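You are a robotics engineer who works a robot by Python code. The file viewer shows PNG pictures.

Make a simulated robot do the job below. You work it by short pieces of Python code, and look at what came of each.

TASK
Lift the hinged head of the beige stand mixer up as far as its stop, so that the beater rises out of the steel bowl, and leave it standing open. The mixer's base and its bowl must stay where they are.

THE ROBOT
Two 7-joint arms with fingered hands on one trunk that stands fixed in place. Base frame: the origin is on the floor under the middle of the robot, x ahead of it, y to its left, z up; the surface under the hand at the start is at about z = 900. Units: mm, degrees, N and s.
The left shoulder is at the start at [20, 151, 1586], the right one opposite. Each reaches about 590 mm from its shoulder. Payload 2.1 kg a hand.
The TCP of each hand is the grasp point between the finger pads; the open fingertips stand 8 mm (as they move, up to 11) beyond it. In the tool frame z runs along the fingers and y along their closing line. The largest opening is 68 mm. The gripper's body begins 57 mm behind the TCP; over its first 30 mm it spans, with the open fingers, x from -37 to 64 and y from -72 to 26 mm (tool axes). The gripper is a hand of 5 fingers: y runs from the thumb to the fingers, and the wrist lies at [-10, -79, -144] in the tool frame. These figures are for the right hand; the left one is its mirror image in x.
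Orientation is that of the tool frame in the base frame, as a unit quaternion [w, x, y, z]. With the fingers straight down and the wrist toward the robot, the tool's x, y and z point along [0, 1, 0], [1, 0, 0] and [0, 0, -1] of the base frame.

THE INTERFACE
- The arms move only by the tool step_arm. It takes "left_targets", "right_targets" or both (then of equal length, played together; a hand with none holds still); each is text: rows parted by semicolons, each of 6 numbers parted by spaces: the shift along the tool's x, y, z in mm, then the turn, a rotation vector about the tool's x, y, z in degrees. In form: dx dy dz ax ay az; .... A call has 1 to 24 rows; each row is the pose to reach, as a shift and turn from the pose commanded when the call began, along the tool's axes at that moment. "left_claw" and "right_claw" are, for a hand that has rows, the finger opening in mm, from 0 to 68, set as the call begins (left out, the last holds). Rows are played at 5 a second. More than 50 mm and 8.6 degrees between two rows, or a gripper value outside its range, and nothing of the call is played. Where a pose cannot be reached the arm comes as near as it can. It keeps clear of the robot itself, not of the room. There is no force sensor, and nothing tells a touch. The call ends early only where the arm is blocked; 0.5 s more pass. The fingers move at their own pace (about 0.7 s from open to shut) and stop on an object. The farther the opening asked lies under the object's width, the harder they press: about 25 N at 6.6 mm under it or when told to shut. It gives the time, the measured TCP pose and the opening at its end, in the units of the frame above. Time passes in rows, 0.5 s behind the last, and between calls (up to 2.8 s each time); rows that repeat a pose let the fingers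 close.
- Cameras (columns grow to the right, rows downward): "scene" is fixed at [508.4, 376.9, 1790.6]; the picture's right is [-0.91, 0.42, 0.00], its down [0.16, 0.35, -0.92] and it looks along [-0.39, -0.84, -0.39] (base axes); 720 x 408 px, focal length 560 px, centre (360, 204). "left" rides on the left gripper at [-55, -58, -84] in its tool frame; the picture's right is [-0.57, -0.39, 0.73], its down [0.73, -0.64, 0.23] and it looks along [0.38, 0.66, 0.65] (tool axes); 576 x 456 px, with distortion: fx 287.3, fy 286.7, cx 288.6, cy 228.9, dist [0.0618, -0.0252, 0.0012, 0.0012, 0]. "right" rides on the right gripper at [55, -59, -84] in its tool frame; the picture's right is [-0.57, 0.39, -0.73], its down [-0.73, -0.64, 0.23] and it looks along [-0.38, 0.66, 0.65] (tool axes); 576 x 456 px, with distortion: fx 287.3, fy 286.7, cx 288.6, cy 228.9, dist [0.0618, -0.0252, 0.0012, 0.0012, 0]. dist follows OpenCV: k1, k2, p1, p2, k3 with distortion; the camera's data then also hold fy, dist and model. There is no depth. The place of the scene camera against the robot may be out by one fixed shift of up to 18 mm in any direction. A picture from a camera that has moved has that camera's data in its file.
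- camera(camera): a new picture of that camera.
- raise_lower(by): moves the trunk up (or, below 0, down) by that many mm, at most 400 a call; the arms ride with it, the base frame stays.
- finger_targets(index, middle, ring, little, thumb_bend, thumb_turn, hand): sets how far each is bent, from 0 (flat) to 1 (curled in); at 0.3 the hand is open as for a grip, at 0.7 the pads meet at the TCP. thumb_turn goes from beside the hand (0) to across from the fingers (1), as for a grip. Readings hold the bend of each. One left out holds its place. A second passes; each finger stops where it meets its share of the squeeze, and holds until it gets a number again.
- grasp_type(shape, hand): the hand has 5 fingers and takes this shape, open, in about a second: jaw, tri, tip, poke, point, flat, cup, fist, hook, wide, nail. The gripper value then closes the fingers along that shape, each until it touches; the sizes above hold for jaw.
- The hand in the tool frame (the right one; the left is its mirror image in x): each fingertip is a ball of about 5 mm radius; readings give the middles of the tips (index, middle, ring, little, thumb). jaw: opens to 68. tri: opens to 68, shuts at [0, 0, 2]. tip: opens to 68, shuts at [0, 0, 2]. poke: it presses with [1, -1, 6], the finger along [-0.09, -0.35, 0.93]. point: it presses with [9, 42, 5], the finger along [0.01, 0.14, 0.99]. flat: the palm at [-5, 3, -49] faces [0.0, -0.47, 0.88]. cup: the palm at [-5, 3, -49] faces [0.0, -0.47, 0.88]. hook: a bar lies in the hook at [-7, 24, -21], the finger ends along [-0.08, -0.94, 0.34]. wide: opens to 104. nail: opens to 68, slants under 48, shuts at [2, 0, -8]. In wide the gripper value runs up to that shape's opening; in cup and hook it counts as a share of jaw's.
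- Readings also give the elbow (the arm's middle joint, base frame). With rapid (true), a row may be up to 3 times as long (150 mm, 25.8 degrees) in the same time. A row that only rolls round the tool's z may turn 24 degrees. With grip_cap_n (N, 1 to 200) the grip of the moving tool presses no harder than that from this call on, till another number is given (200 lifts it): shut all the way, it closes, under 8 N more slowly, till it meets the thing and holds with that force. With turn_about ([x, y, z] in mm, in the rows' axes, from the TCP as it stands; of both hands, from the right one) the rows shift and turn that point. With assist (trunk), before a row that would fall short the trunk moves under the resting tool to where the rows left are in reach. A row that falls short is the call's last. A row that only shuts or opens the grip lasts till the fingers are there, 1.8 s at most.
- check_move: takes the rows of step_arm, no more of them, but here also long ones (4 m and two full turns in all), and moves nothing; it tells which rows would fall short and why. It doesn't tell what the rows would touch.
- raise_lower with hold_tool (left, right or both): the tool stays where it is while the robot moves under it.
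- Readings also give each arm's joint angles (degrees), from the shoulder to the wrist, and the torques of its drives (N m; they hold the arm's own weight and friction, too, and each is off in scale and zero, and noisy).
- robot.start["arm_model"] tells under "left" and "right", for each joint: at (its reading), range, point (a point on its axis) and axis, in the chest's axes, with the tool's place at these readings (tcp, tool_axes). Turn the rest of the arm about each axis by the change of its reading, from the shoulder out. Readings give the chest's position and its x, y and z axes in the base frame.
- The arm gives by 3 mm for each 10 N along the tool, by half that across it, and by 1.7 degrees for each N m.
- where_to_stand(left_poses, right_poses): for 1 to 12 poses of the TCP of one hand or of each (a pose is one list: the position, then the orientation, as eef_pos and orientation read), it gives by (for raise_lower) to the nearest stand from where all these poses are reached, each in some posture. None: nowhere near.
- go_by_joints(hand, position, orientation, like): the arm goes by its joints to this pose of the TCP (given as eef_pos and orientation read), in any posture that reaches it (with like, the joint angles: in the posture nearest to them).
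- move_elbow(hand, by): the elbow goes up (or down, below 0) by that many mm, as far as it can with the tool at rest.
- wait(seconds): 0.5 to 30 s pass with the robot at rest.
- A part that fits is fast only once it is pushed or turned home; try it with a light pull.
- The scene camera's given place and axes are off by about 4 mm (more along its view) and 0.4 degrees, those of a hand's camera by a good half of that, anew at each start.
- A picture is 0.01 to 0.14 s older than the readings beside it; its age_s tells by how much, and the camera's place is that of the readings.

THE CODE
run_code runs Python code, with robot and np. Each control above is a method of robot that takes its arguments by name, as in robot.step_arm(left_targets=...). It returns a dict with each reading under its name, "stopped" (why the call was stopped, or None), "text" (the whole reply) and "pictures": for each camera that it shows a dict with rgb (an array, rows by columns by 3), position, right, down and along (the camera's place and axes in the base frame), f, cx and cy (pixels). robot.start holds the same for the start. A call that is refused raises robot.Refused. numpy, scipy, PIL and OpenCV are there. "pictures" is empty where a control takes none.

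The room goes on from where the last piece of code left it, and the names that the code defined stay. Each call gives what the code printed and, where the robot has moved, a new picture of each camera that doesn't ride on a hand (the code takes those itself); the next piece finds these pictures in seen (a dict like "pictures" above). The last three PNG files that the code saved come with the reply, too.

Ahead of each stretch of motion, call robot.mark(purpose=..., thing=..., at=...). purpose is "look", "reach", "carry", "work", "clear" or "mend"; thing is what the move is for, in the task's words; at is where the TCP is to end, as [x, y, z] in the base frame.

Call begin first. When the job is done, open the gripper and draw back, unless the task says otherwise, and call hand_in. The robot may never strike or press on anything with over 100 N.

Request:
begin()

```text
The code runs in /workdir/runs/start0.
clock: 0.0
left_eef_pos: [298.3, -42.7, 1524.4]
left_orientation: [0.0, 0.706, 0.708, 0.0]
left_width: 67.6
left_shape: jaw
left_bend: [0.3, 0.3, 0.3, 0.3, 0.3, 0.97]
left_fingertips: [[-3.9, 36.9, 1.6], [7.9, 39.0, 3.1], [17.5, 38.9, -0.6], [28.0, 37.5, -12.2], [-0.6, -38.6, 1.3]]
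left_joint angles: [114.5, 12.7, -91.4, 112.0, 77.0, -90.8, 99.6]
left_joint torques: [5.23, 0.68, 2.36, -0.88, -0.18, -0.03, 0.05]
left_elbow: [218.0, 174.3, 1678.2]
right_eef_pos: [224.1, -315.8, 1608.8]
right_orientation: [-0.001, 0.708, 0.706, 0.001]
right_width: 67.8
right_shape: jaw
right_bend: [0.3, 0.3, 0.3, 0.3, 0.3, 0.97]
right_fingertips: [[3.7, 37.3, 1.7], [-6.6, 39.0, 3.9], [-17.9, 39.2, -0.1], [-28.2, 36.8, -12.8], [-0.1, -38.9, 0.8]]
right_joint angles: [23.6, 82.1, 36.1, 114.8, 92.3, -113.6, 21.9]
right_joint torques: [1.79, 4.75, 1.53, 0.02, -0.06, 0.2, -0.01]
right_elbow: [46.2, -367.4, 1580.8]
trunk travel left (down, up): [-825.0, 79.0]
chest position: [5.2, -3.4, 1586.3]
chest axes: [[1.0, 0.0002, -0.0033], [-0.0002, 1.0, 0.0021], [0.0033, -0.0021, 1.0]]
at 0 s; pictures: scene
```

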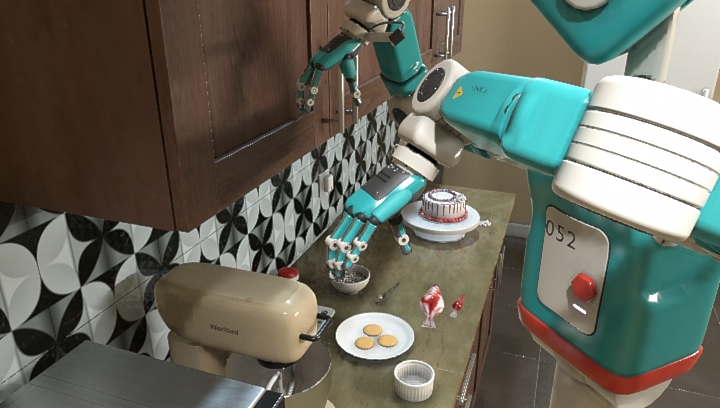

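```python
from PIL import Image
import json
print(robot.start.keys())
print(robot.start['arm_model'])
P={}
for c in ['scene','left','right']:
    r=robot.camera(camera=c)
    p=r['pictures'][c]; P[c]=p
    print(c,{k:v for k,v in p.items() if k!='rgb'})
    im=Image.fromarray(p['rgb']); im=im.resize((im.width*2,im.height*2),Image.LANCZOS); im.save(f'{c}0.png')
```

```text
dict_keys(['stopped', 'text', 'clock', 'left_eef_pos', 'left_orientation', 'left_width', 'left_shape', 'left_bend', 'left_fingertips', 'left_joint angles', 'left_joint torques', 'left_elbow', 'right_eef_pos', 'right_orientation', 'right_width', 'right_shape', 'right_bend', 'right_fingertips', 'right_joint angles', 'right_joint torques', 'right_elbow', 'trunk travel left (down, up)', 'chest position', 'chest axes', 'pictures', 'arm_model'])
{'left': {'at': [114.45, 12.7, -91.38, 112.03, 76.96, -90.76, 99.58], 'range': [[-66.0, 170.0], [-23.0, 147.0], [-147.0, 147.0], [2.0, 144.0], [-164.0, 164.0], [-115.0, 115.0], [-172.0, 172.0]], 'point': [[15.5, 95.1, 0.0], [15.5, 154.3, -0.1], [73.6, 168.7, 26.5], [214.5, 177.7, 90.4], [228.4, 110.0, 95.1], [209.5, -25.3, 83.3], [242.8, -25.4, 39.6]], 'axis': [[0.0, -1.0, 0.0021], [-0.4165, 0.002, 0.9091], [-0.8869, -0.2208, -0.4058], [0.4116, 0.0215, -0.9111], [0.1382, 0.9867, 0.0857], [-0.7847, 0.1618, -0.5984], [-0.606, 0.0024, 0.7954]], 'slides': [False, False, False, False, False, False, False], 'tcp': [289.5, -35.7, -60.0], 'tool_axes': [[-0.0022, 1.0, -0.0047], [1.0, 0.0022, 0.0053], [0.0053, -0.0047, -1.0]]}, 'right': {'at': [23.64, 82.07, 36.12, 114.83, 92.27, -113.62, 21.92], 'range': [[-66.0, 170.0], [-23.0, 147.0], [-147.0, 147.0], [2.0, 144.0], [-164.0, 164.0], [-115.0, 115.0], [-172.0, 172.0]], 'point': [[15.5, -88.3, 0.4], [15.5, -147.4, 0.6], [19.1,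 -212.4, -7.6], [40.4, -365.8, -4.7], [75.0, -367.3, 55.3], [134.4, -320.1, 169.5], [167.8, -320.3, 125.8]], 'axis': [[0.0, -1.0, 0.0021], [-0.9149, -0.0009, -0.4036], [0.0557, -0.9907, -0.1241], [-0.8622, -0.1104, 0.4944], [0.4335, 0.344, 0.8329], [0.2959, -0.9274, 0.229], [0.6061, -0.003, -0.7954]], 'slides': [False, False, False, False, False, False, False], 'tcp': [214.5, -310.7, 26.1], 'tool_axes': [[0.0011, 1.0, -0.0029], [1.0, -0.0011, 0.0054], [0.0054, -0.0029, -1.0]]}}
scene {'position': array([ 508.4,  376.9, 1790.6]), 'right': array([-0.9068,  0.4216,  0.    ]), 'down': array([ 0.1638,  0.3524, -0.9214]), 'along': array([-0.3884, -0.8355, -0.3887]), 'f': 560.5, 'cx': 360.0, 'cy': 204.0, 'age_s': 0.022}
left {'position': array([ 240.4,  -95.9, 1608.3]), 'right': array([-0.3857, -0.5667, -0.728 ]), 'down': array([-0.6429,  0.7311, -0.2285]), 'along': array([ 0.6618,  0.3799, -0.6463]), 'f': 287.3, 'cx': 288.6, 'cy': 228.9, 'fy': 286.7, 'dist': array([ 0.0618, -0.0252,  0.0012,  0.0012,  0.    ]), 'model': 'radial', 'age_s': 0.034}
right {'position': array([ 165.6, -263.2, 1694.4]), 'right': array([ 0.3876, -0.5685,  0.7256]), 'down': array([-0.6412, -0.7318, -0.2308]), 'along': array([ 0.6623, -0.3758, -0.6482]), 'f': 287.3, 'cx': 288.6, 'cy': 228.9, 'fy': 286.7, 'dist': array([ 0.0618, -0.0252,  0.0012,  0.0012,  0.    ]), 'model': 'radial', 'age_s': 0.03}
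at 0 s; pictures: scene0.png, left0.png, right0.png
```

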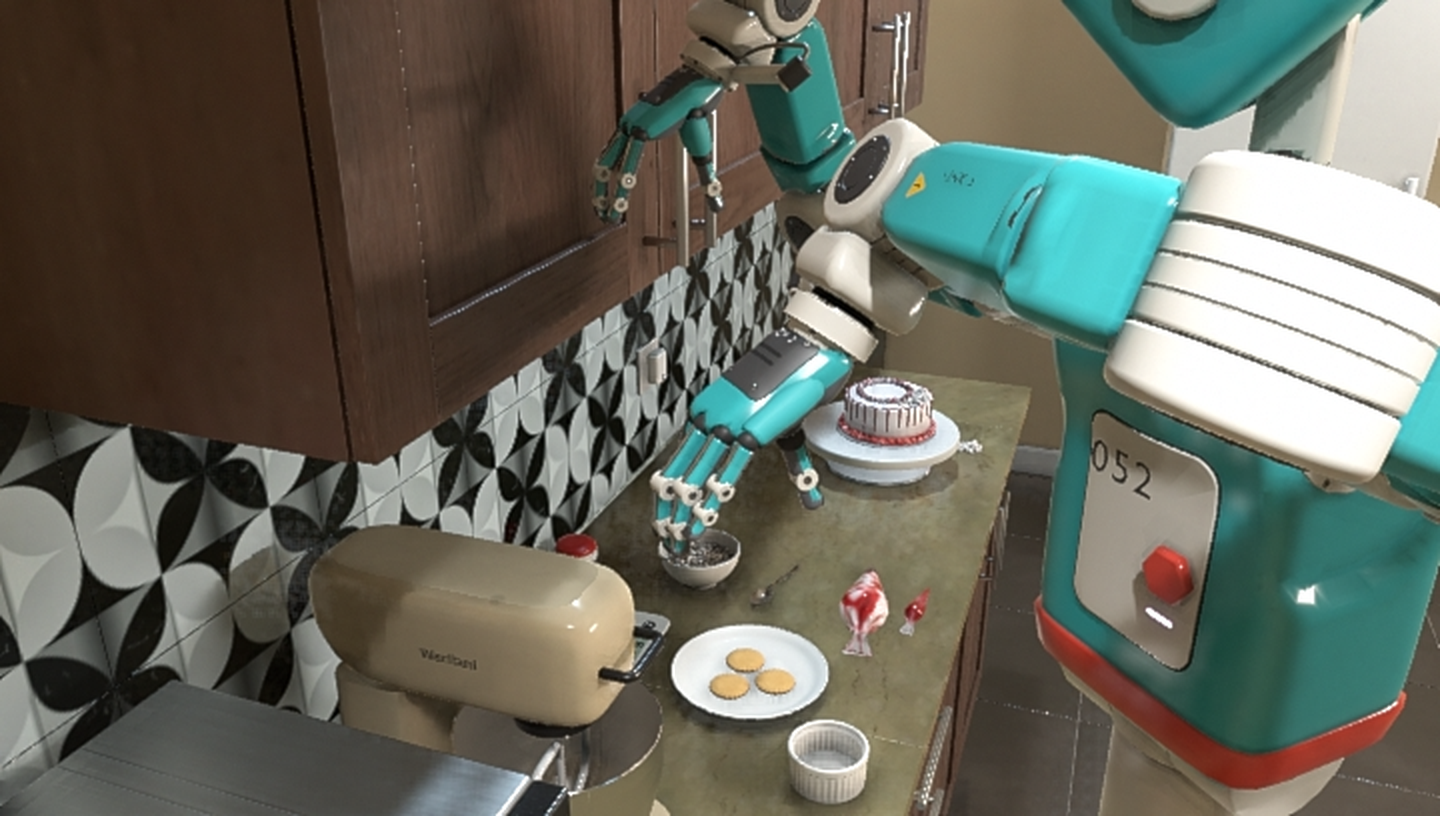

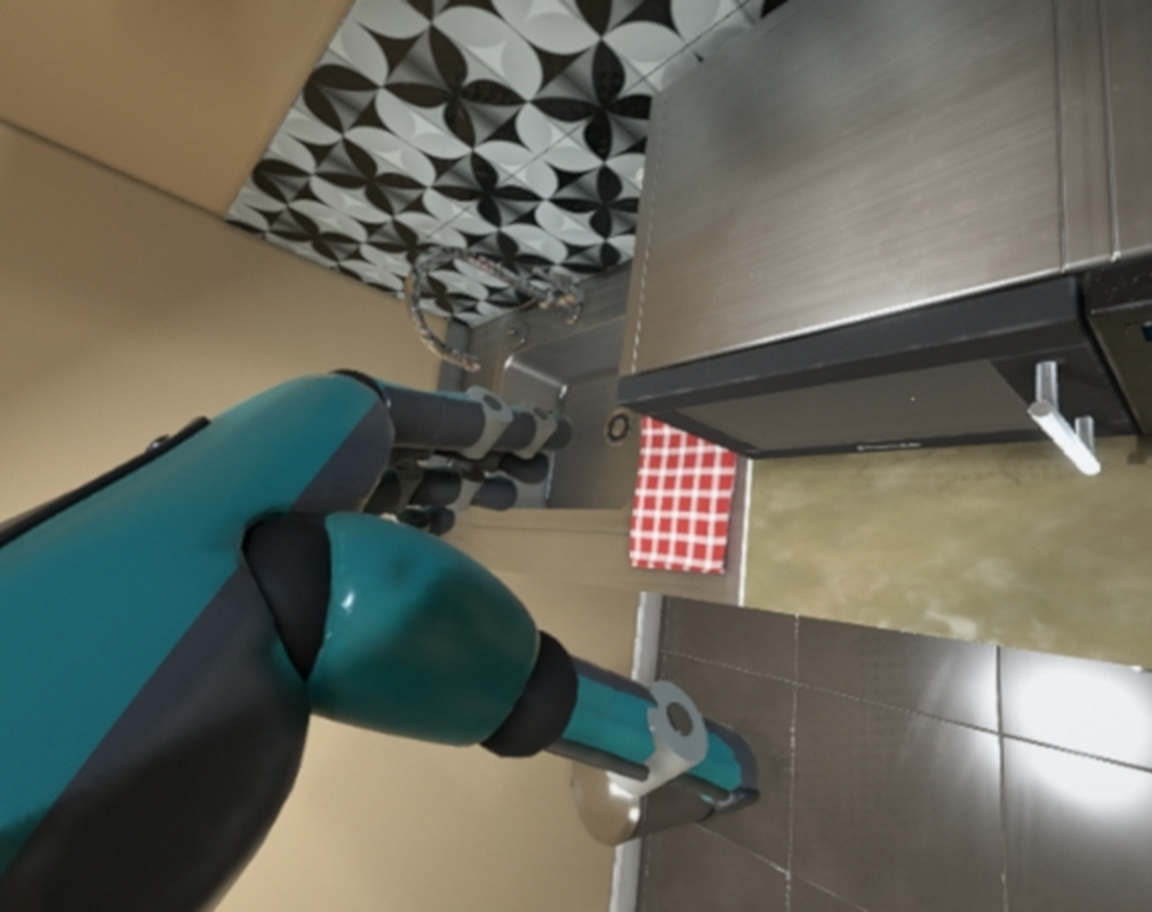

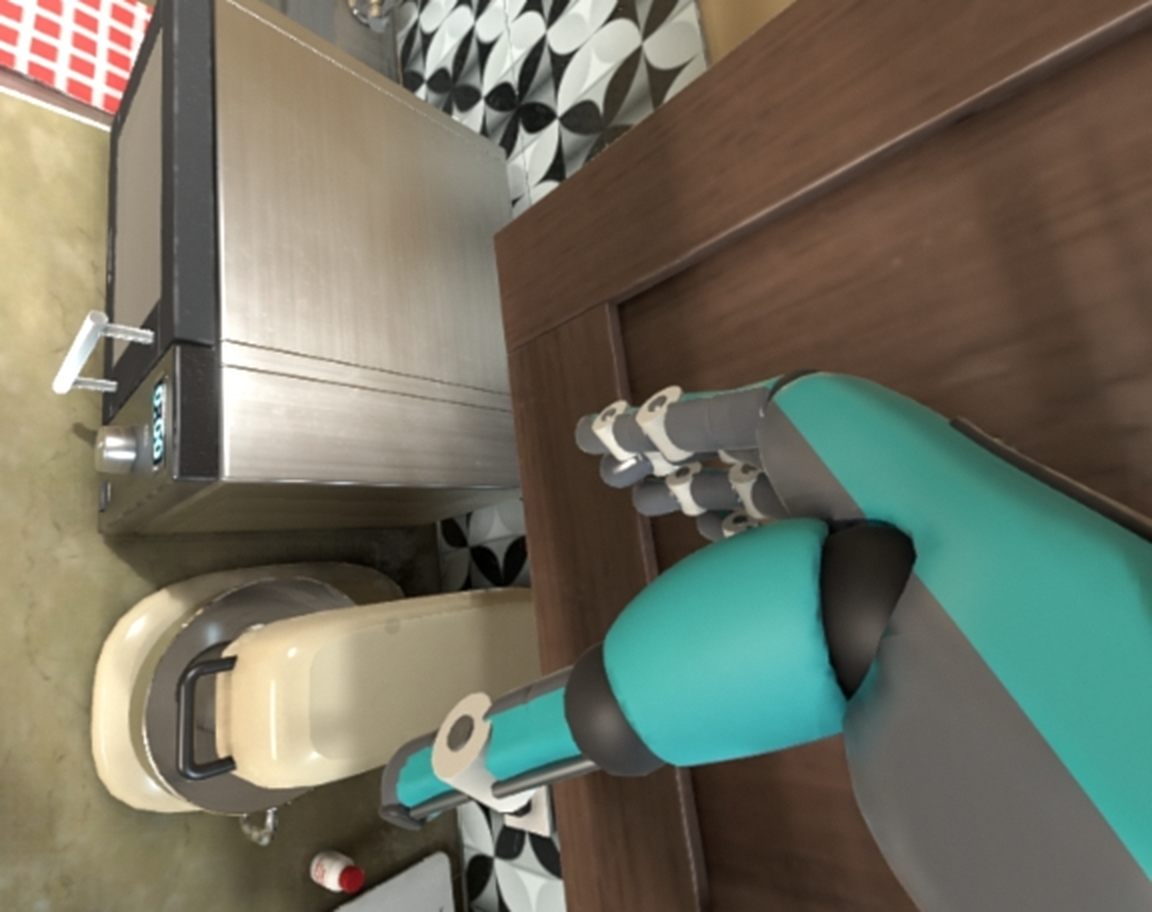

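```python
import cv2
from scipy.spatial.transform import Rotation as R
def ray(p,u,v):
    if 'dist' in p:
        K=np.array([[p['f'],0,p['cx']],[0,p['fy'],p['cy']],[0,0,1]])
        x,y=cv2.undistortPoints(np.array([[[u,v]]],float),K,np.array(p['dist'],float))[0,0]
    else:
        x,y=(u-p['cx'])/p['f'],(v-p['cy'])/p['f']
    d=x*np.array(p['right'])+y*np.array(p['down'])+np.array(p['along'])
    return np.array(p['position'],float),d/np.linalg.norm(d)
def proj(p,X):
    X=np.atleast_2d(np.array(X,float))-p['position']
    c=np.stack([X@p['right'],X@p['down'],X@p['along']],1)
    if 'dist' in p:
        K=np.array([[p['f'],0,p['cx']],[0,p['fy'],p['cy']],[0,0,1]])
        return cv2.projectPoints(c,np.zeros(3),np.zeros(3),K,np.array(p['dist'],float))[0][:,0]
    return np.stack([p['cx']+p['f']*c[:,0]/c[:,2],p['cy']+p['f']*c[:,1]/c[:,2]],1)
def tri(*obs):
    A=np.zeros((3,3));b=np.zeros(3);rs=[]
    for p,u,v in obs:
        o,d=ray(p,u,v);M=np.eye(3)-np.outer(d,d);A+=M;b+=M@o;rs.append((o,M))
    X=np.linalg.solve(A,b)
    return X.round(1),[round(float(np.linalg.norm(M@(X-o))),1) for o,M in rs]
def onplane(p,u,v,ax,val):
    o,d=ray(p,u,v);return (o+d*(val-o[ax])/d[ax]).round(1)
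from PIL import ImageDraw
def crop(p,box,s,name,pts=None,step=20):
    im=Image.fromarray(p['rgb']).crop(box);im=im.resize((im.width*s,im.height*s),Image.BICUBIC)
    d=ImageDraw.Draw(im)
    for u in range((box[0]//step+1)*step,box[2],step):
        x=(u-box[0]+.5)*s;d.line([(x,0),(x,8)],fill='yellow');d.text((x+2,8),str(u),fill='yellow')
    for v in range((box[1]//step+1)*step,box[3],step):
        y=(v-box[1]+.5)*s;d.line([(0,y),(8,y)],fill='yellow');d.text((10,y-4),str(v),fill='yellow')
    if pts is not None:
        for u,v in proj(p,pts):
            x=(u-box[0]+.5)*s;y=(v-box[1]+.5)*s;d.ellipse([x-2,y-2,x+2,y+2],fill='red')
    im.save(name)
crop(P['scene'],(140,240,360,408),6,'a.png')
crop(P['right'],(30,260,290,456),5,'b.png')
```

```text
at 0 s; pictures: a.png, b.png
```

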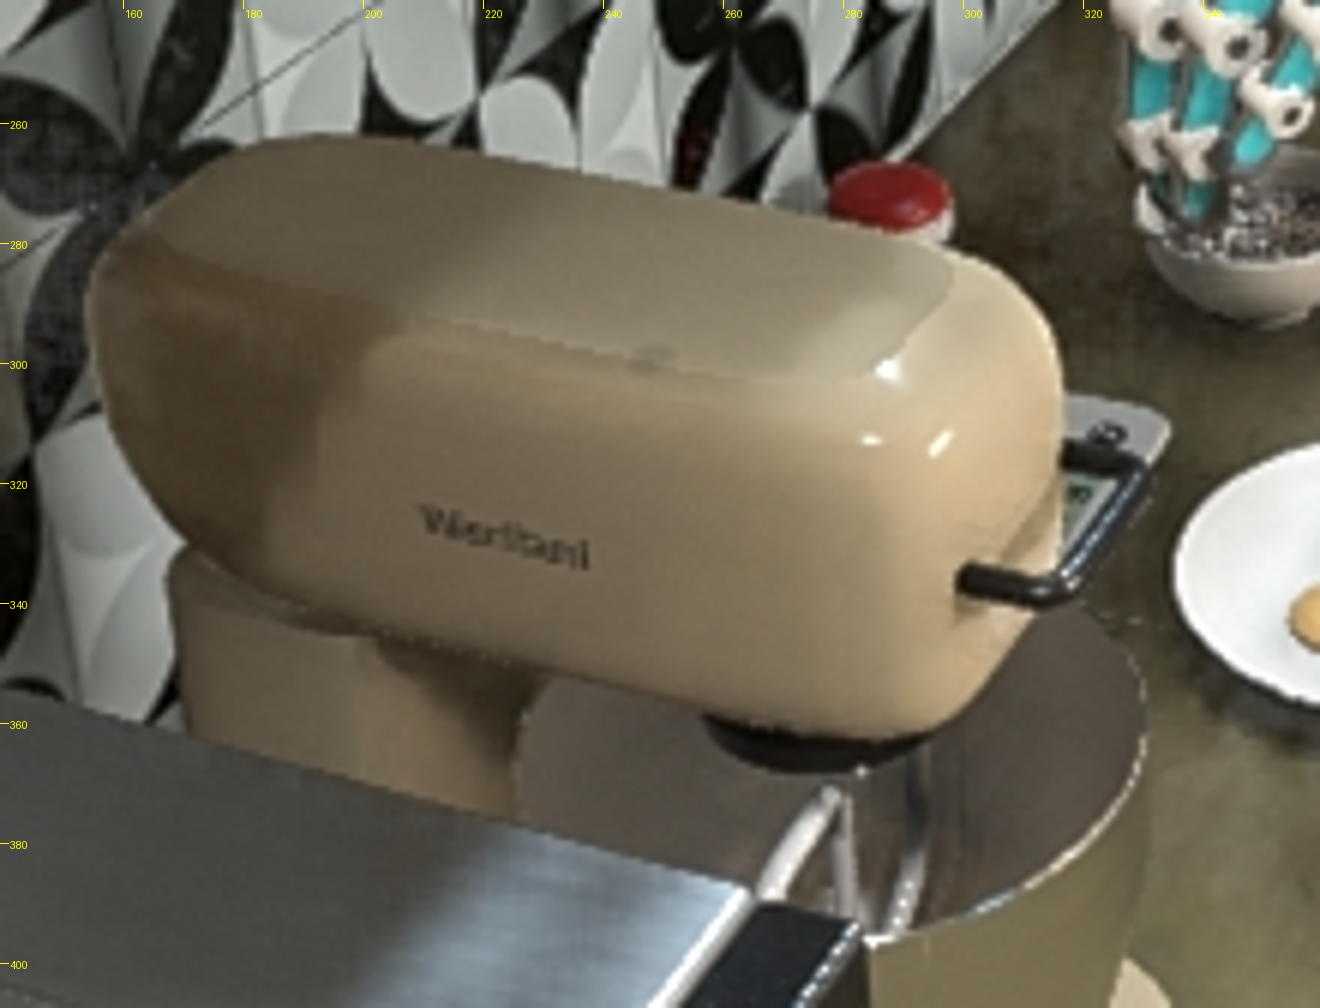

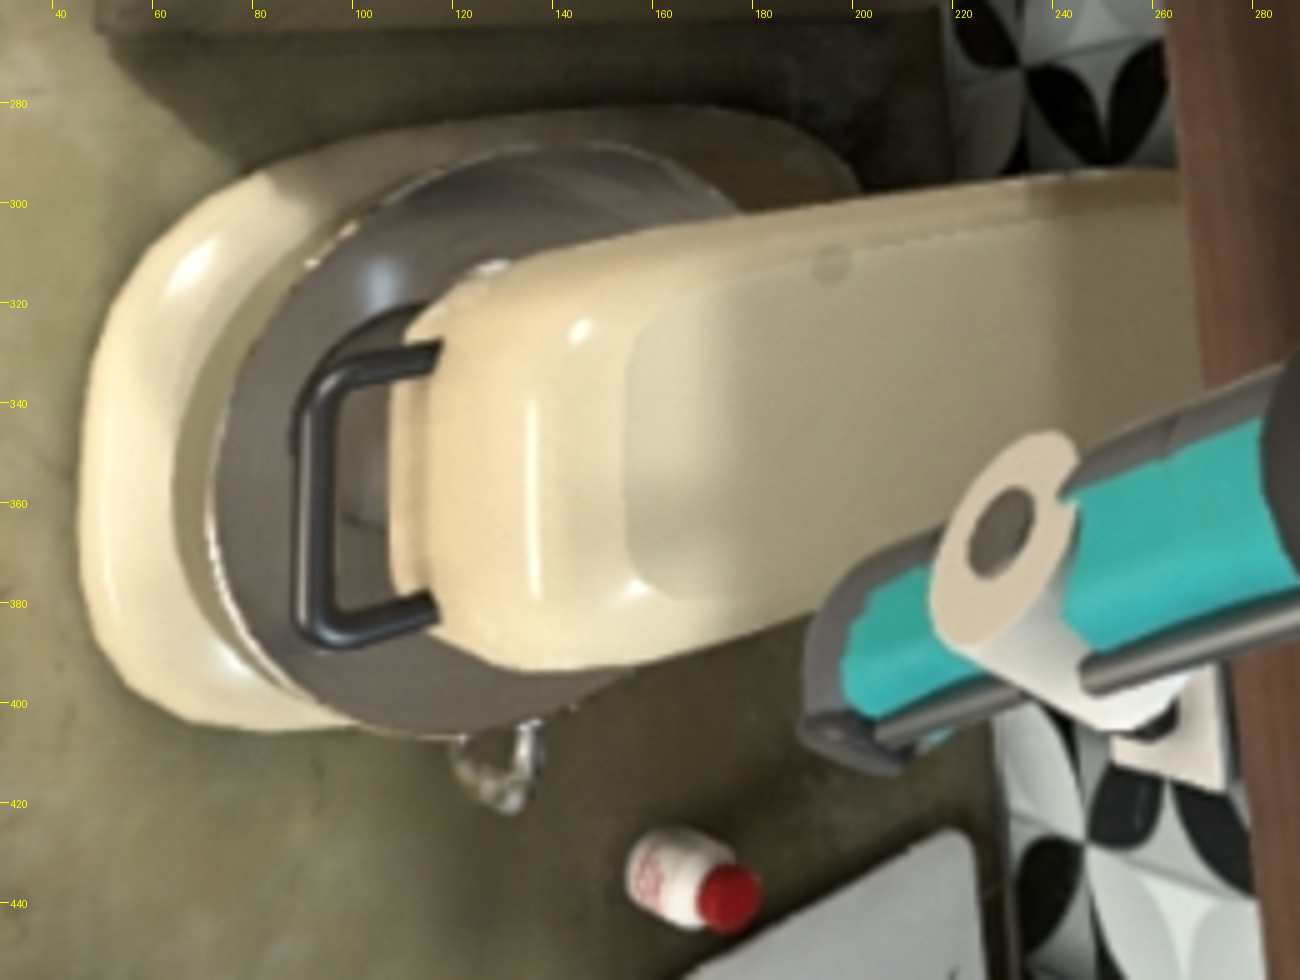

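```python
S,Rr,L=P['scene'],P['right'],P['left']
print('h left corner',tri((S,314.5,338.2),(Rr,94.5,335.1)))
print('h right corner',tri((S,329.2,317),(Rr,93.1,385.5)))
print('h left root',tri((S,300.3,335.8),(Rr,116.9,330.9)))
print('spot',tri((S,248.2,299.5),(Rr,195.5,312.3)))
print('cap',tri((S,287.8,272),(Rr,176,439)))
print('cab corner',tri((S,188.5,231),(Rr,247.5,117)))
print('cab panel corner',tri((S,214.5,161),(Rr,306,151.5)))
print('mw corner',tri((S,264.5,388),(Rr,111,240)))
print('mw corner front',tri((S,283.5,394),(Rr,87,239)))
for h in ['left','right']:
    pos=np.array(robot.start[h+'_eef_pos']);q=robot.start[h+'_orientation'];Rm=R.from_quat([*q[1:],q[0]])
    print(proj(S,pos+Rm.apply(np.array(robot.start[h+'_fingertips']))))
pts=np.vstack([np.array(robot.start[h+'_eef_pos'])+R.from_quat(np.roll(robot.start[h+'_orientation'],-1)).apply(np.array(robot.start[h+'_fingertips'])) for h in ['left','right']])
crop(S,(280,20,460,300),4,'a.png',pts)
crop(S,(60,200,500,408),3,'b.png')
```

```text
h left corner (array([ 240.7, -372.5, 1206.4]), [4.7, 4.7])
h right corner (array([ 195.8, -415.9, 1209.7]), [4.8, 4.8])
h left root (array([ 259.9, -392. , 1204.2]), [4.3, 4.3])
spot (array([ 331.5, -450.8, 1261.5]), [4.7, 4.7])
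cap (array([ 207.8, -572. , 1218.9]), [19.2, 19.2])
cab corner (array([ 435.3, -268.7, 1491.2]), [4.7, 4.7])
cab panel corner (array([ 387.7, -319.4, 1558.8]), [4.3, 4.3])
mw corner (array([ 351.1, -291.8, 1202.7]), [5.5, 5.5])
mw corner front (array([ 329.4, -269.6, 1201.6]), [4.4, 4.4])
[[337.098182   277.84055473]
 [340.02718082 285.68654123]
 [344.26987186 287.15451022]
 [350.37019875 281.08650434]
 [409.08426429 262.53563842]]
[[309.79269507 117.82851955]
 [306.0152973  117.86930165]
 [302.94152636 113.14011044]
 [301.71042303 102.16988603]
 [360.75244954 110.88153814]]
at 0 s; pictures: a.png, b.png
```

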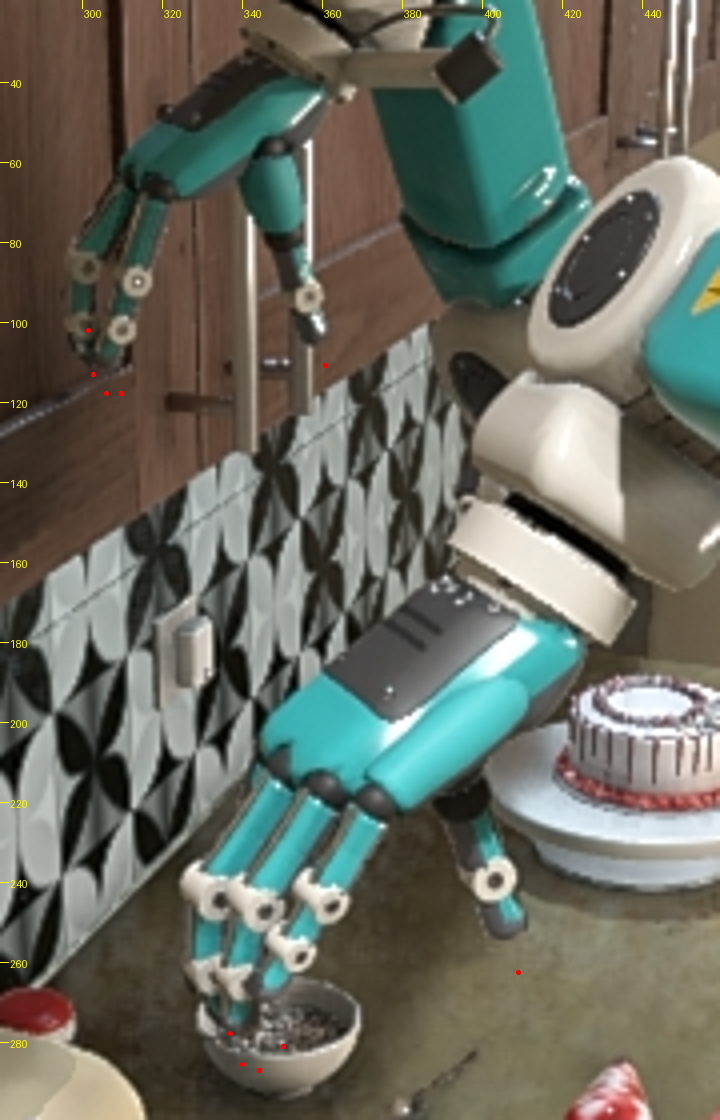

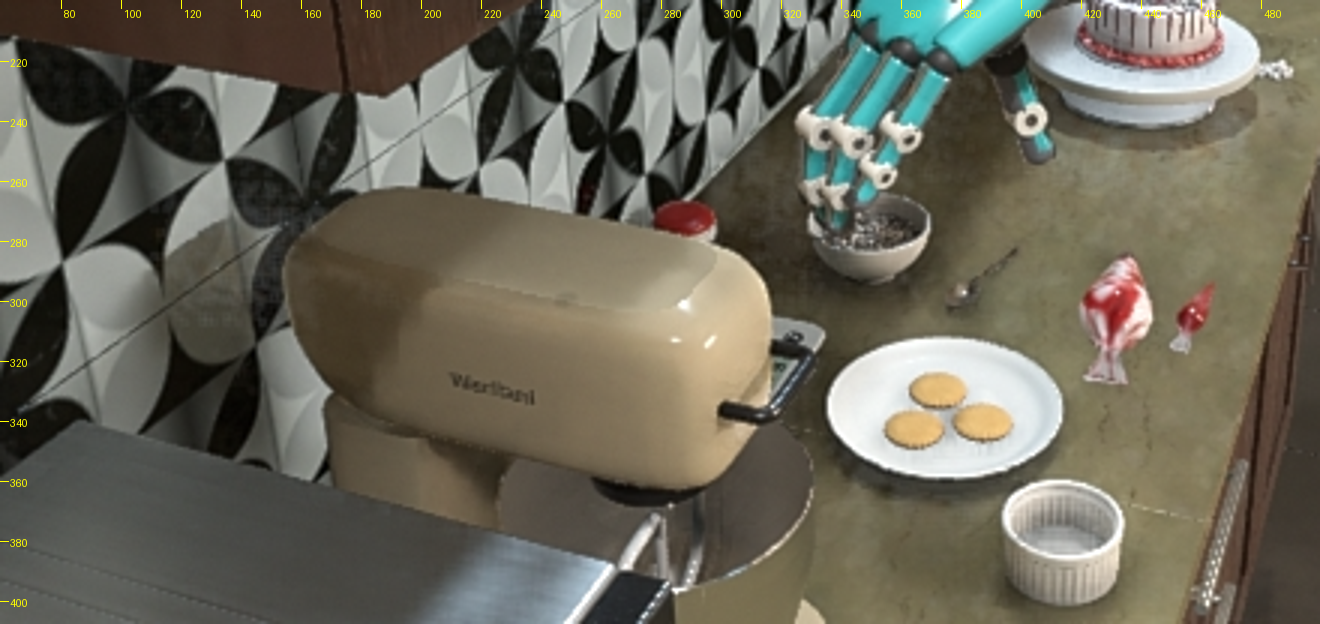

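```python
from scipy.optimize import least_squares
crop(S,(385,225,425,265),20,'a.png',step=5)
crop(S,(340,80,375,115),20,'b.png',step=5)
pairs=[((314.5,338.2),(94.5,335.1)),((329.2,317),(93.1,385.5)),((300.3,335.8),(116.9,330.9)),((248.2,299.5),(195.5,312.3)),((188.5,231),(247.5,117)),((214.5,161),(306,151.5)),((283.5,394),(87,239))]
def shifted(p,d):
    q=dict(p);q['position']=p['position']+d;return q
def res(d):
    s=shifted(S,d);r=[]
    r+=list(proj(s,pts[4])[0]-[405.3,249.3]);r+=list(proj(s,pts[9])[0]-[357.5,101.3])
    for a,b in pairs:
        o1,d1=ray(s,*a);o2,d2=ray(Rr,*b);n=np.cross(d1,d2);n/=np.linalg.norm(n);r.append((o1-o2)@n/2.5)
    r+=list(d/10)
    return r
sol=least_squares(res,np.zeros(3));dS=sol.x;print(dS,np.round(sol.fun,1))
S2=shifted(S,dS)
for a,b in pairs: 
    X,e=tri((S2,*a),(Rr,*b));print(X,e,'s',round((X[0]-X[1])*.7071),'t',round((X[0]+X[1])*.7071))
# directions
print('counter edge',onplane(S2,515,194,2,900),onplane(S2,457,404,2,900),onplane(L,371,302,2,900),onplane(L,572,335,2,900))
print('cab bottom edge',onplane(S2,188.5,231,2,1480),onplane(S2,388,101,2,1480),onplane(Rr,247.5,117,2,1480),onplane(Rr,281,450,2,1480))
print('wall/counter',onplane(Rr,219,262,2,900),onplane(Rr,231,440,2,900),onplane(S2,290,266,2,900),onplane(S2,330,232,2,900))
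```

```text
[ -0.88537476   8.11482123 -10.88472655] [-0.7  0.1  0.2  0.7  0.9  1.2  0.4 -0.1 -0.9 -1.5  0.5 -0.1  0.8 -1.1]
[ 239.9 -374.2 1190. ] [1.1, 1.1] s 434 t -95
[ 193.8 -419.6 1192. ] [1.5, 1.5] s 434 t -160
[ 259.6 -394.1 1188. ] [0.5, 0.5] s 462 t -95
[ 332.3 -453.7 1247.3] [0.1, 0.1] s 556 t -86
[ 437.3 -266.5 1482.9] [1.1, 1.1] s 498 t 121
[ 388.6 -318.2 1551.4] [1.8, 1.8] s 500 t 50
[ 330.4 -267.9 1187.6] [0.6, 0.6] s 423 t 44
counter edge [-1009.8 -1328.8   900. ] [ -89.5 -395.8  900. ] [543.8 218.  900. ] [274.6 -44.7 900. ]
cab bottom edge [ 436.2 -270.7 1480. ] [-126.1 -816.1 1480. ] [ 442.7 -267.  1480. ] [ 209.4 -495.2 1480. ]
wall/counter [ 628.4 -564.8  900. ] [ 271.5 -918.7  900. ] [   46.6 -1137.6   900. ] [ -163.7 -1315.7   900. ]
at 0 s; pictures: a.png, b.png
```

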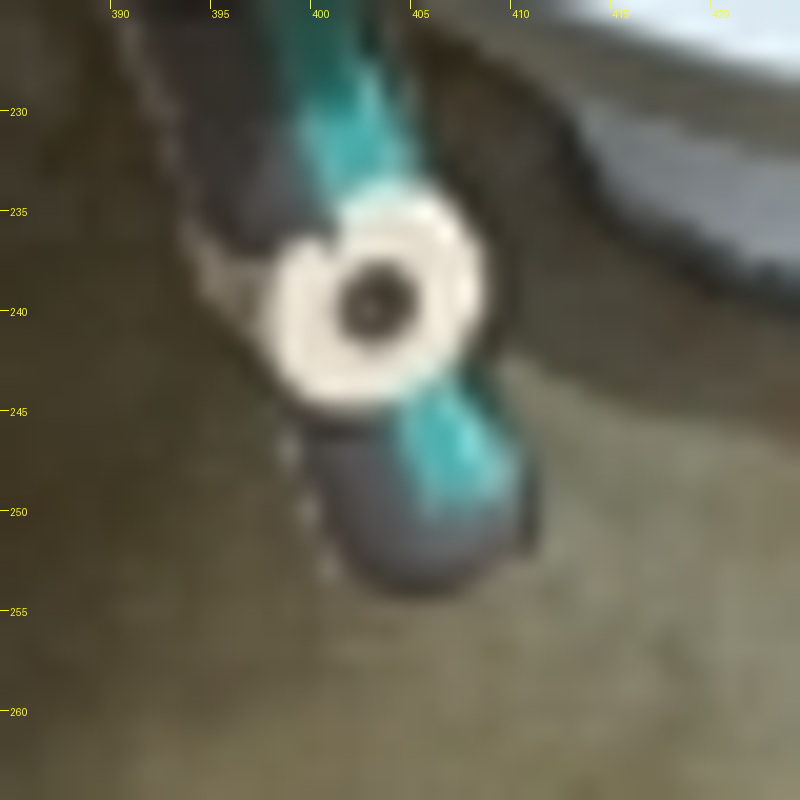

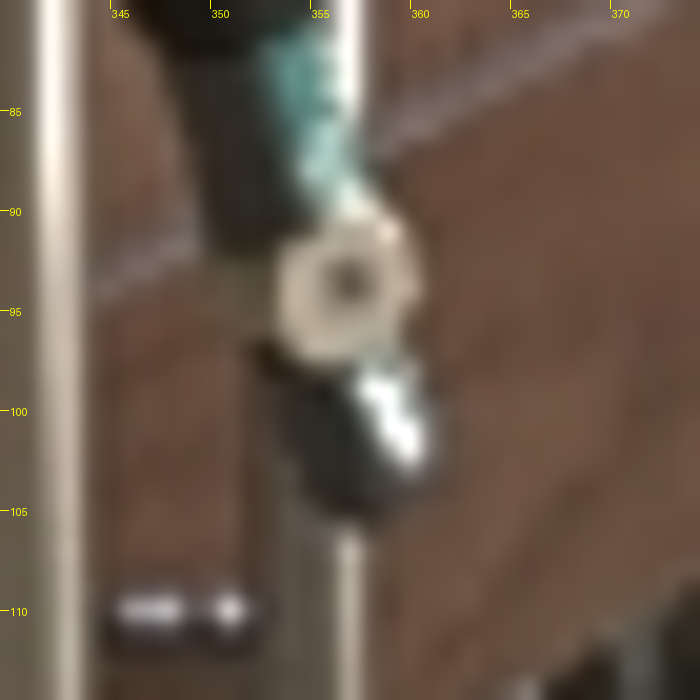

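```python
A=np.array([1,-1,0])/2**.5; B=np.array([1,1,0])/2**.5; Z=np.array([0,0,1.])
def W(s,t,z): return s*A+t*B+z*Z
def M(X): X=np.array(X);return np.array([X@A,X@B,X@Z]).T.round(1)
def side(p,t,name,s0=380,s1=860,z0=1000,z1=1500,k=2):
    ss,zz=np.meshgrid(np.arange(s1,s0,-1/k),np.arange(z1,z0,-1/k))
    X=ss[...,None]*A+t*B+zz[...,None]*Z
    uv=proj(p,X.reshape(-1,3)).reshape(*ss.shape,2).astype(np.float32)
    im=Image.fromarray(cv2.remap(p['rgb'],uv[...,0],uv[...,1],cv2.INTER_CUBIC));d=ImageDraw.Draw(im)
    for s in range(400,s1,50): d.line([((s1-s)*k,0),((s1-s)*k,im.height)],fill=(255,255,0));d.text(((s1-s)*k+2,2),str(s),fill='yellow')
    for z in range(z0,z1,50): d.line([(0,(z1-z)*k),(im.width,(z1-z)*k)],fill=(255,255,0));d.text((2,(z1-z)*k+2),str(z),fill='yellow')
    im.save(name)
def top(p,z,name,s0=380,s1=860,t0=-300,t1=60,k=2):
    ss,tt=np.meshgrid(np.arange(s0,s1,1/k),np.arange(t1,t0,-1/k))
    X=ss[...,None]*A+tt[...,None]*B+z*Z
    uv=proj(p,X.reshape(-1,3)).reshape(*ss.shape,2).astype(np.float32)
    im=Image.fromarray(cv2.remap(p['rgb'],uv[...,0],uv[...,1],cv2.INTER_CUBIC));d=ImageDraw.Draw(im)
    for s in range(400,s1,50): d.line([((s-s0)*k,0),((s-s0)*k,im.height)],fill=(255,255,0));d.text(((s-s0)*k+2,2),str(s),fill='yellow')
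    for t in range(t0,t1,50): d.line([(0,(t1-t)*k),(im.width,(t1-t)*k)],fill=(255,255,0));d.text((2,(t1-t)*k+2),str(t),fill='yellow')
    im.save(name)
side(S2,-72,'a.png');top(Rr,1191,'b.png');top(S2,1250,'c.png')
print(M(S2['position']))
```

```text
[  86.6  631.1 1779.7]
at 0 s; pictures: a.png, b.png, c.png
```

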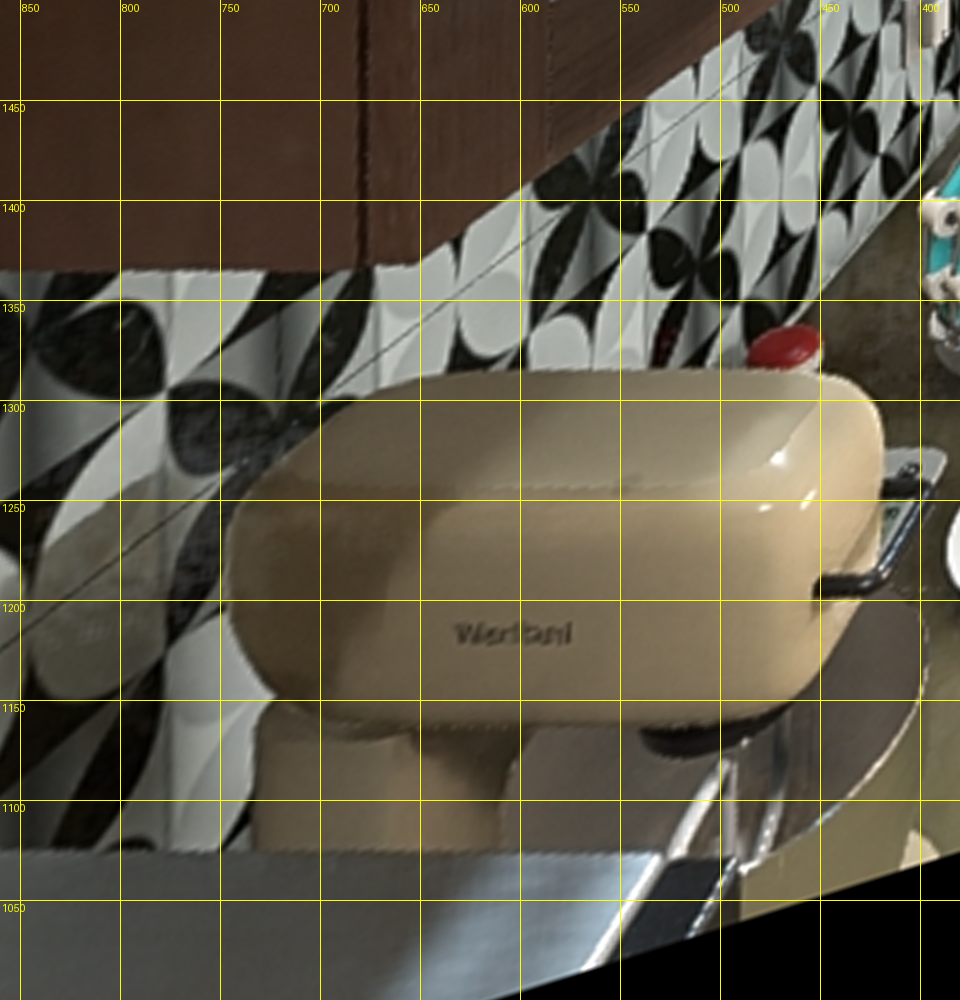

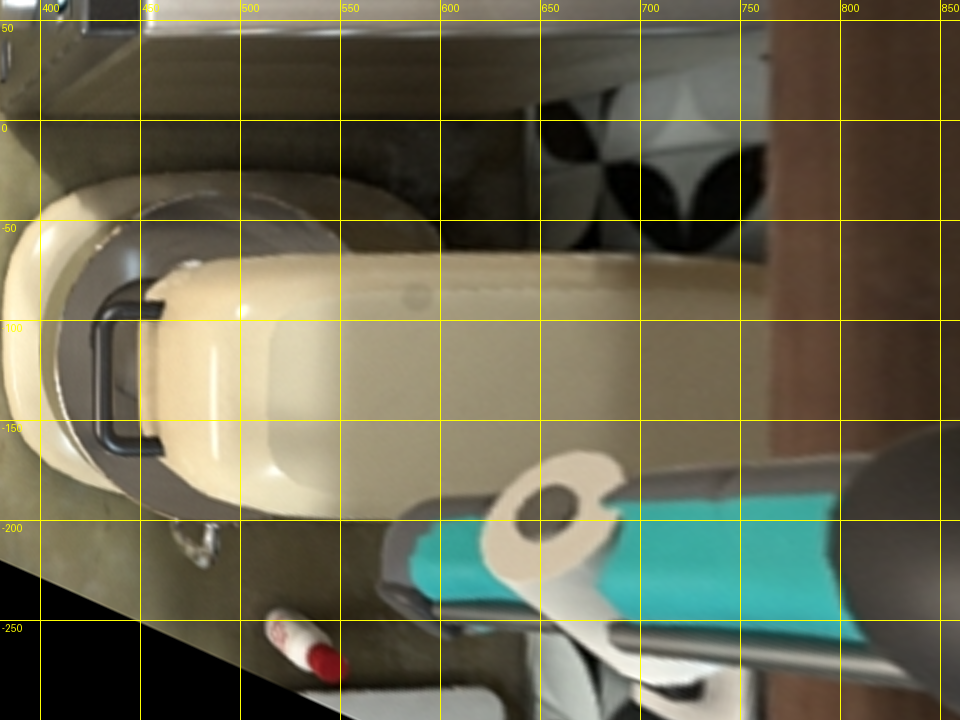

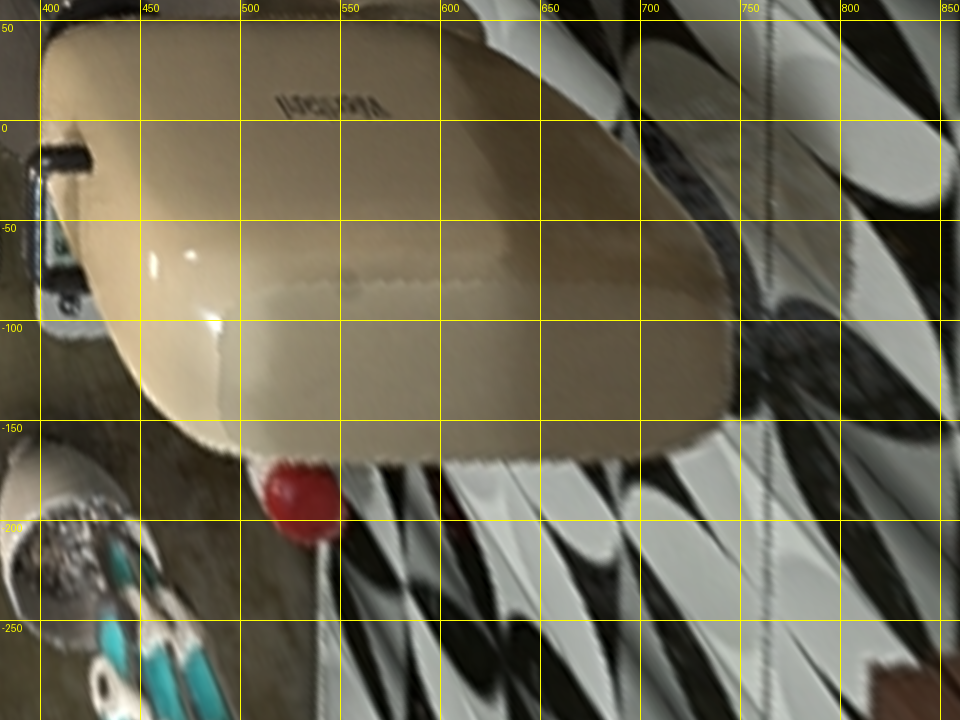

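```python
AM=robot.start['arm_model']['right']
def fk(q,cp,ca=np.eye(3)):
    Rm=np.eye(3);t=np.zeros(3);pts=[];axs=[]
    for i in range(7):
        ax=np.array(AM['axis'][i]);ax/=np.linalg.norm(ax);pt=np.array(AM['point'][i])
        pts.append(Rm@pt+t);axs.append(Rm@ax)
        Ri=R.from_rotvec(ax*np.radians(q[i]-AM['at'][i])).as_matrix()
        t=Rm@(pt-Ri@pt)+t;Rm=Rm@Ri
    C=np.array(ca).T
    return C@(Rm@np.array(AM['tcp'])+t)+cp, C@Rm@np.array(AM['tool_axes']).T, np.array(pts)@C.T+cp, np.array(axs)@C.T
def ori(phi,yaw=0):
    f=np.radians(phi);z=A*np.cos(f)-Z*np.sin(f);y=A*np.sin(f)+Z*np.cos(f)
    return R.from_euler('z',yaw,degrees=True)*R.from_matrix(np.stack([np.cross(y,z),y,z],1))
def quat(r): return [float(x) for x in np.roll(r.as_quat(),1)]
lo,hi=np.array(AM['range']).T
def ik(p,r,cp,q0):
    def f(q):
        x,m,_,_=fk(q,cp);return np.r_[x-p,200*(R.from_matrix(m)*r.inv()).as_rotvec(),0.002*(q-q0)]
    s=least_squares(f,np.clip(q0,lo+1,hi-1),bounds=(lo,hi));return s.x,np.linalg.norm(s.fun[:6])
H=np.array([720,1135.]);h0=np.array([434,1191.])
def arc(th,H=H,h0=h0):
    d=h0-H;c,s=np.cos(np.radians(th)),np.sin(np.radians(th))
    return H+np.array([d[0]*c+d[1]*s,-d[0]*s+d[1]*c])
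cp0=np.array(robot.start['chest position'])
for dz in [0,-100,-180,-250]:
    print('dz',dz);cp=cp0+[0,0,dz];q=np.array(robot.start['right_joint angles'])
    for k in np.linspace(0,1,8)[1:]:
        q,e=ik(W(382-10*k,-65-62*k,1609+dz+(1191+20-1609-dz)*k),ori(90-70*k,45*(1-k)),cp,q)
    print('pre',q.round(),round(e,1),M(fk(q,cp)[2][3]))
    for th,phi in [(0,20),(20,24),(40,28),(60,32)]:
        s,z=arc(th);q,e=ik(W(s,-127,z),ori(phi),cp,q);print(th,q.round(),round(e,1),M(fk(q,cp)[2][3]))
print(robot.where_to_stand(right_poses=[[*map(float,W(arc(th)[0],-127,arc(th)[1])),*quat(ori(phi))] for th,phi in [(0,20),(20,24),(40,28),(60,32)]])['text'])
```

```text
dz 0
pre [-10.   2.  39.  38.   9.  75.   3.] 0.0 [ 123.6 -121.8 1369.1]
0 [ 4. 15. 28. 14. 19. 77.  3.] 20.7 [ 195.9 -113.9 1381.2]
20 [-13.   7.  37.  73.  22.  36.  -6.] 0.0 [ 131.  -142.9 1373.2]
40 [-4. 13. 44. 86. 21.  7. -9.] 0.0 [ 170.3 -135.7 1377.1]
60 [16. 30. 39. 65. 21. -2. -9.] 0.0 [ 258.5 -130.5 1419.4]
dz -100
pre [-22. -20.  53.  97. -13.  41.  18.] 0.0 [  36.7  -96.2 1284. ]
0 [-10.  -8.  54.  78. -12.  42.  15.] 0.0 [ 100.  -101.7 1268.3]
20 [-14.  -2.  49. 108. -10.   6.  20.] 0.0 [ 103.9 -125.8 1270.3]
40 [ -5.  19.  46. 109.  -4. -20.  20.] 0.0 [ 184.1 -154.6 1285.7]
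60 [ 16.  41.  35.  82.   3. -25.  19.] 0.0 [ 274.4 -156.6 1342.9]
dz -180
pre [-30. -23.  49. 124. -13.  20.  22.] 0.0 [  11.3 -106.7 1217.1]
0 [-17. -11.  51. 108. -13.  19.  21.] 0.0 [  72.2 -111.  1193.4]
20 [-17.   6.  49. 127.  -6. -17.  22.] 0.0 [ 119.  -152.8 1195.6]
40 [ -3.  32.  47. 118.   2. -40.  22.] 0.0 [ 220.8 -178.  1230.7]
60 [ 24.  52.  29.  85.   9. -39.  19.] 0.0 [ 298.7 -169.2 1302.5]
dz -250
pre [-34. -19.  48. 143. -18.   0.  33.] 0.0 [   9.6 -129.8 1151.3]
0 [-21.  -6.  49. 127. -19.  -1.  32.] 0.0 [  72.4 -133.9 1126.6]
20 [-18.  21.  51. 137.  -4. -38.  30.] 0.0 [ 158.  -192.3 1144.7]
40 [ -4.  50.  47. 119.   7. -54.  32.] 0.0 [ 255.6 -213.  1211.7]
60 [ 40.  64.  15.  81.  15. -47.  21.] 0.0 [ 316.4 -178.2 1283.6]
by: -200.0
at 0 s; pictures: scene
```

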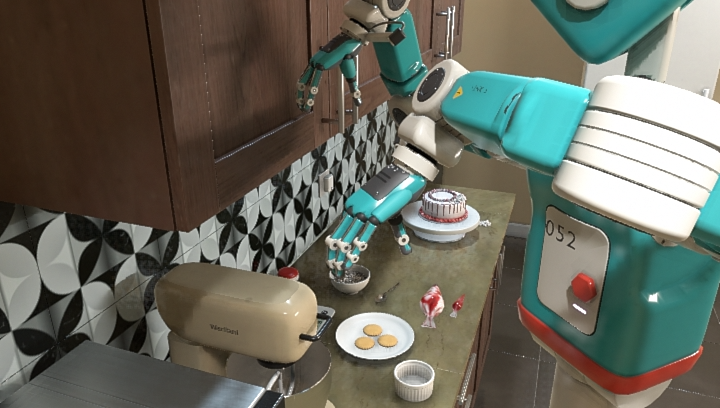

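```python
from scipy.spatial.transform import Slerp
def pose(r,h='right'): return np.array(r[h+'_eef_pos'],float),R.from_quat(np.roll(r[h+'_orientation'],-1))
def rows(p0,r0,ps):
    return '; '.join(' '.join(f'{v:.2f}' for v in [*r0.inv().apply(p-p0),*(r0.inv()*r).as_rotvec(degrees=True)]) for p,r in ps)
p0,r0=pose(robot.start)
def approach(p0,r0,p1,r1,n):
    sl=Slerp([0,1],R.concatenate([r0,r1]));out=[]
    for k in np.arange(1,n+1)/n:
        out.append((p0+(p1-p0)*k,sl(k)))
    return out
for dz in [150,200]:
    ps=approach(p0,r0,W(375,-127,1200+dz),ori(20),12)+[(W(arc(th)[0],-127,arc(th)[1]+dz),ori(20+th/5)) for th in range(0,61,10)]
    r=robot.check_move(right_targets=rows(p0,r0,ps));print(dz,r['text'])
```

```text
150 right hand would fall short: row 4, 5, 6, 7, 8, 9, 10, 11, 12, 13, 14, 15 (row 4: joint 4 at its end (1 is at the shoulder); short by 17.0 mm and 5.0 degrees; another posture of the arm reaches the last pose; with assist the robot looks for a place from which the rows are in reach)
right fingertips at the last pose, as now bent (base frame): [[369.0, -545.0, 1593.0], [362.0, -553.0, 1594.0], [352.0, -559.0, 1595.0], [337.0, -559.0, 1600.0], [336.0, -518.0, 1529.0]]
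200 right hand would fall short: row 4, 5, 6, 7, 8, 9, 10, 11, 12, 13, 14, 15, 16 (row 4: joint 4 at its end (1 is at the shoulder); short by 9.0 mm and 4.0 degrees; another posture of the arm reaches the last pose; with assist the robot looks for a place from which the rows are in reach)
right fingertips at the last pose, as now bent (base frame): [[369.0, -544.0, 1643.0], [362.0, -553.0, 1644.0], [352.0, -559.0, 1645.0], [337.0, -558.0, 1650.0], [336.0, -518.0, 1579.0]]
at 0 s; pictures: scene
```

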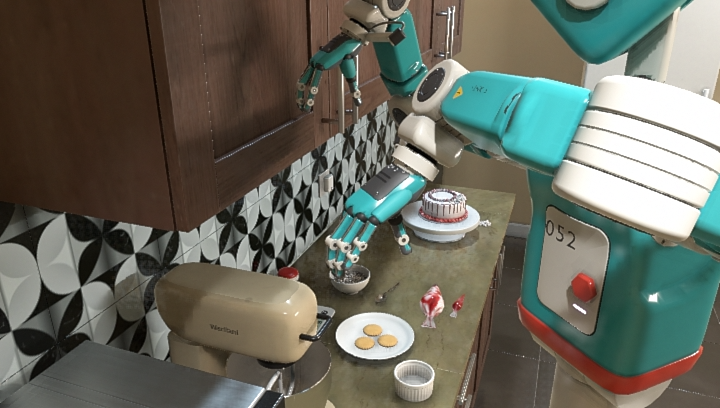

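```python
q0=np.array(robot.start['right_joint angles'])
def ik2(p,r,cp,q0,q2):
    def f(q):
        x,m,_,_=fk(q,cp);return np.r_[x-p,200*(R.from_matrix(m)*r.inv()).as_rotvec(),0.3*(q[1]-q2)]
    s=least_squares(f,np.clip(q0,lo+1,hi-1),bounds=(lo,hi));return s.x,np.linalg.norm(s.fun[:6])
for dz in [130,170]:
  for q2 in [15,30]:
    qg,e=ik2(W(385,-127,1215+dz),ori(22),cp0,np.array([-20,20,40,110,0,20,10.]),q2)
    print(dz,qg.round(),round(e,1),'elbow',fk(qg,cp0)[2][3].round(),'wrist',fk(qg,cp0)[2][5].round())
    qs=[q0+(qg-q0)*k for k in np.linspace(0,1,17)[1:]]
    ps=[(fk(q,cp0)[0],R.from_matrix(fk(q,cp0)[1])) for q in qs]
    print(np.array([M(p) for p,r in ps[1::2]]).round().tolist())
    ps2=ps+[(W(arc(th)[0],-127,arc(th)[1]+dz),ori(20+th/5)) for th in range(0,61,10)]
    print(robot.check_move(right_targets=rows(p0,r0,ps2))['text'].split('\n')[0])
```

```text
130 [-46.  15.  15. 110.  69.  51. -43.] 0.0 elbow [-113. -214. 1424.] wrist [  60. -254. 1325.]
[[404.0, -12.0, 1579.0], [424.0, 29.0, 1546.0], [441.0, 52.0, 1512.0], [455.0, 54.0, 1475.0], [461.0, 35.0, 1436.0], [455.0, -5.0, 1398.0], [431.0, -62.0, 1365.0], [385.0, -127.0, 1345.0]]
every row is in reach
130 [-49.  30.   4. 110.  82.  67. -48.] 0.0 elbow [-104. -262. 1444.] wrist [  60. -254. 1325.]
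[[402.0, -8.0, 1580.0], [419.0, 38.0, 1548.0], [434.0, 64.0, 1515.0], [446.0, 69.0, 1480.0], [454.0, 50.0, 1442.0], [451.0, 8.0, 1403.0], [430.0, -53.0, 1368.0], [385.0, -127.0, 1345.0]]
every row is in reach
170 [-51.  15.  20. 122.  78.  47. -53.] 0.0 elbow [-126. -216. 1437.] wrist [  60. -254. 1365.]
[[397.0, -11.0, 1578.0], [408.0, 32.0, 1545.0], [416.0, 58.0, 1516.0], [424.0, 63.0, 1489.0], [432.0, 46.0, 1460.0], [432.0, 7.0, 1431.0], [419.0, -54.0, 1404.0], [385.0, -127.0, 1385.0]]
every row is in reach
170 [-56.  30.  12. 122.  88.  63. -56.] 0.0 elbow [-119. -265. 1461.] wrist [  60. -254. 1365.]
[[396.0, -7.0, 1579.0], [405.0, 39.0, 1548.0], [411.0, 68.0, 1520.0], [419.0, 75.0, 1493.0], [427.0, 58.0, 1465.0], [430.0, 17.0, 1436.0], [419.0, -47.0, 1406.0], [385.0, -127.0, 1385.0]]
right hand would fall short: row 23 (row 23: joint 1, 5 at its end (1 is at the shoulder); short by 51.0 mm and 3.0 degrees; another posture of the arm reaches the last pose; with assist the robot looks for a place from which the rows are in reach)
at 0 s; pictures: scene
```

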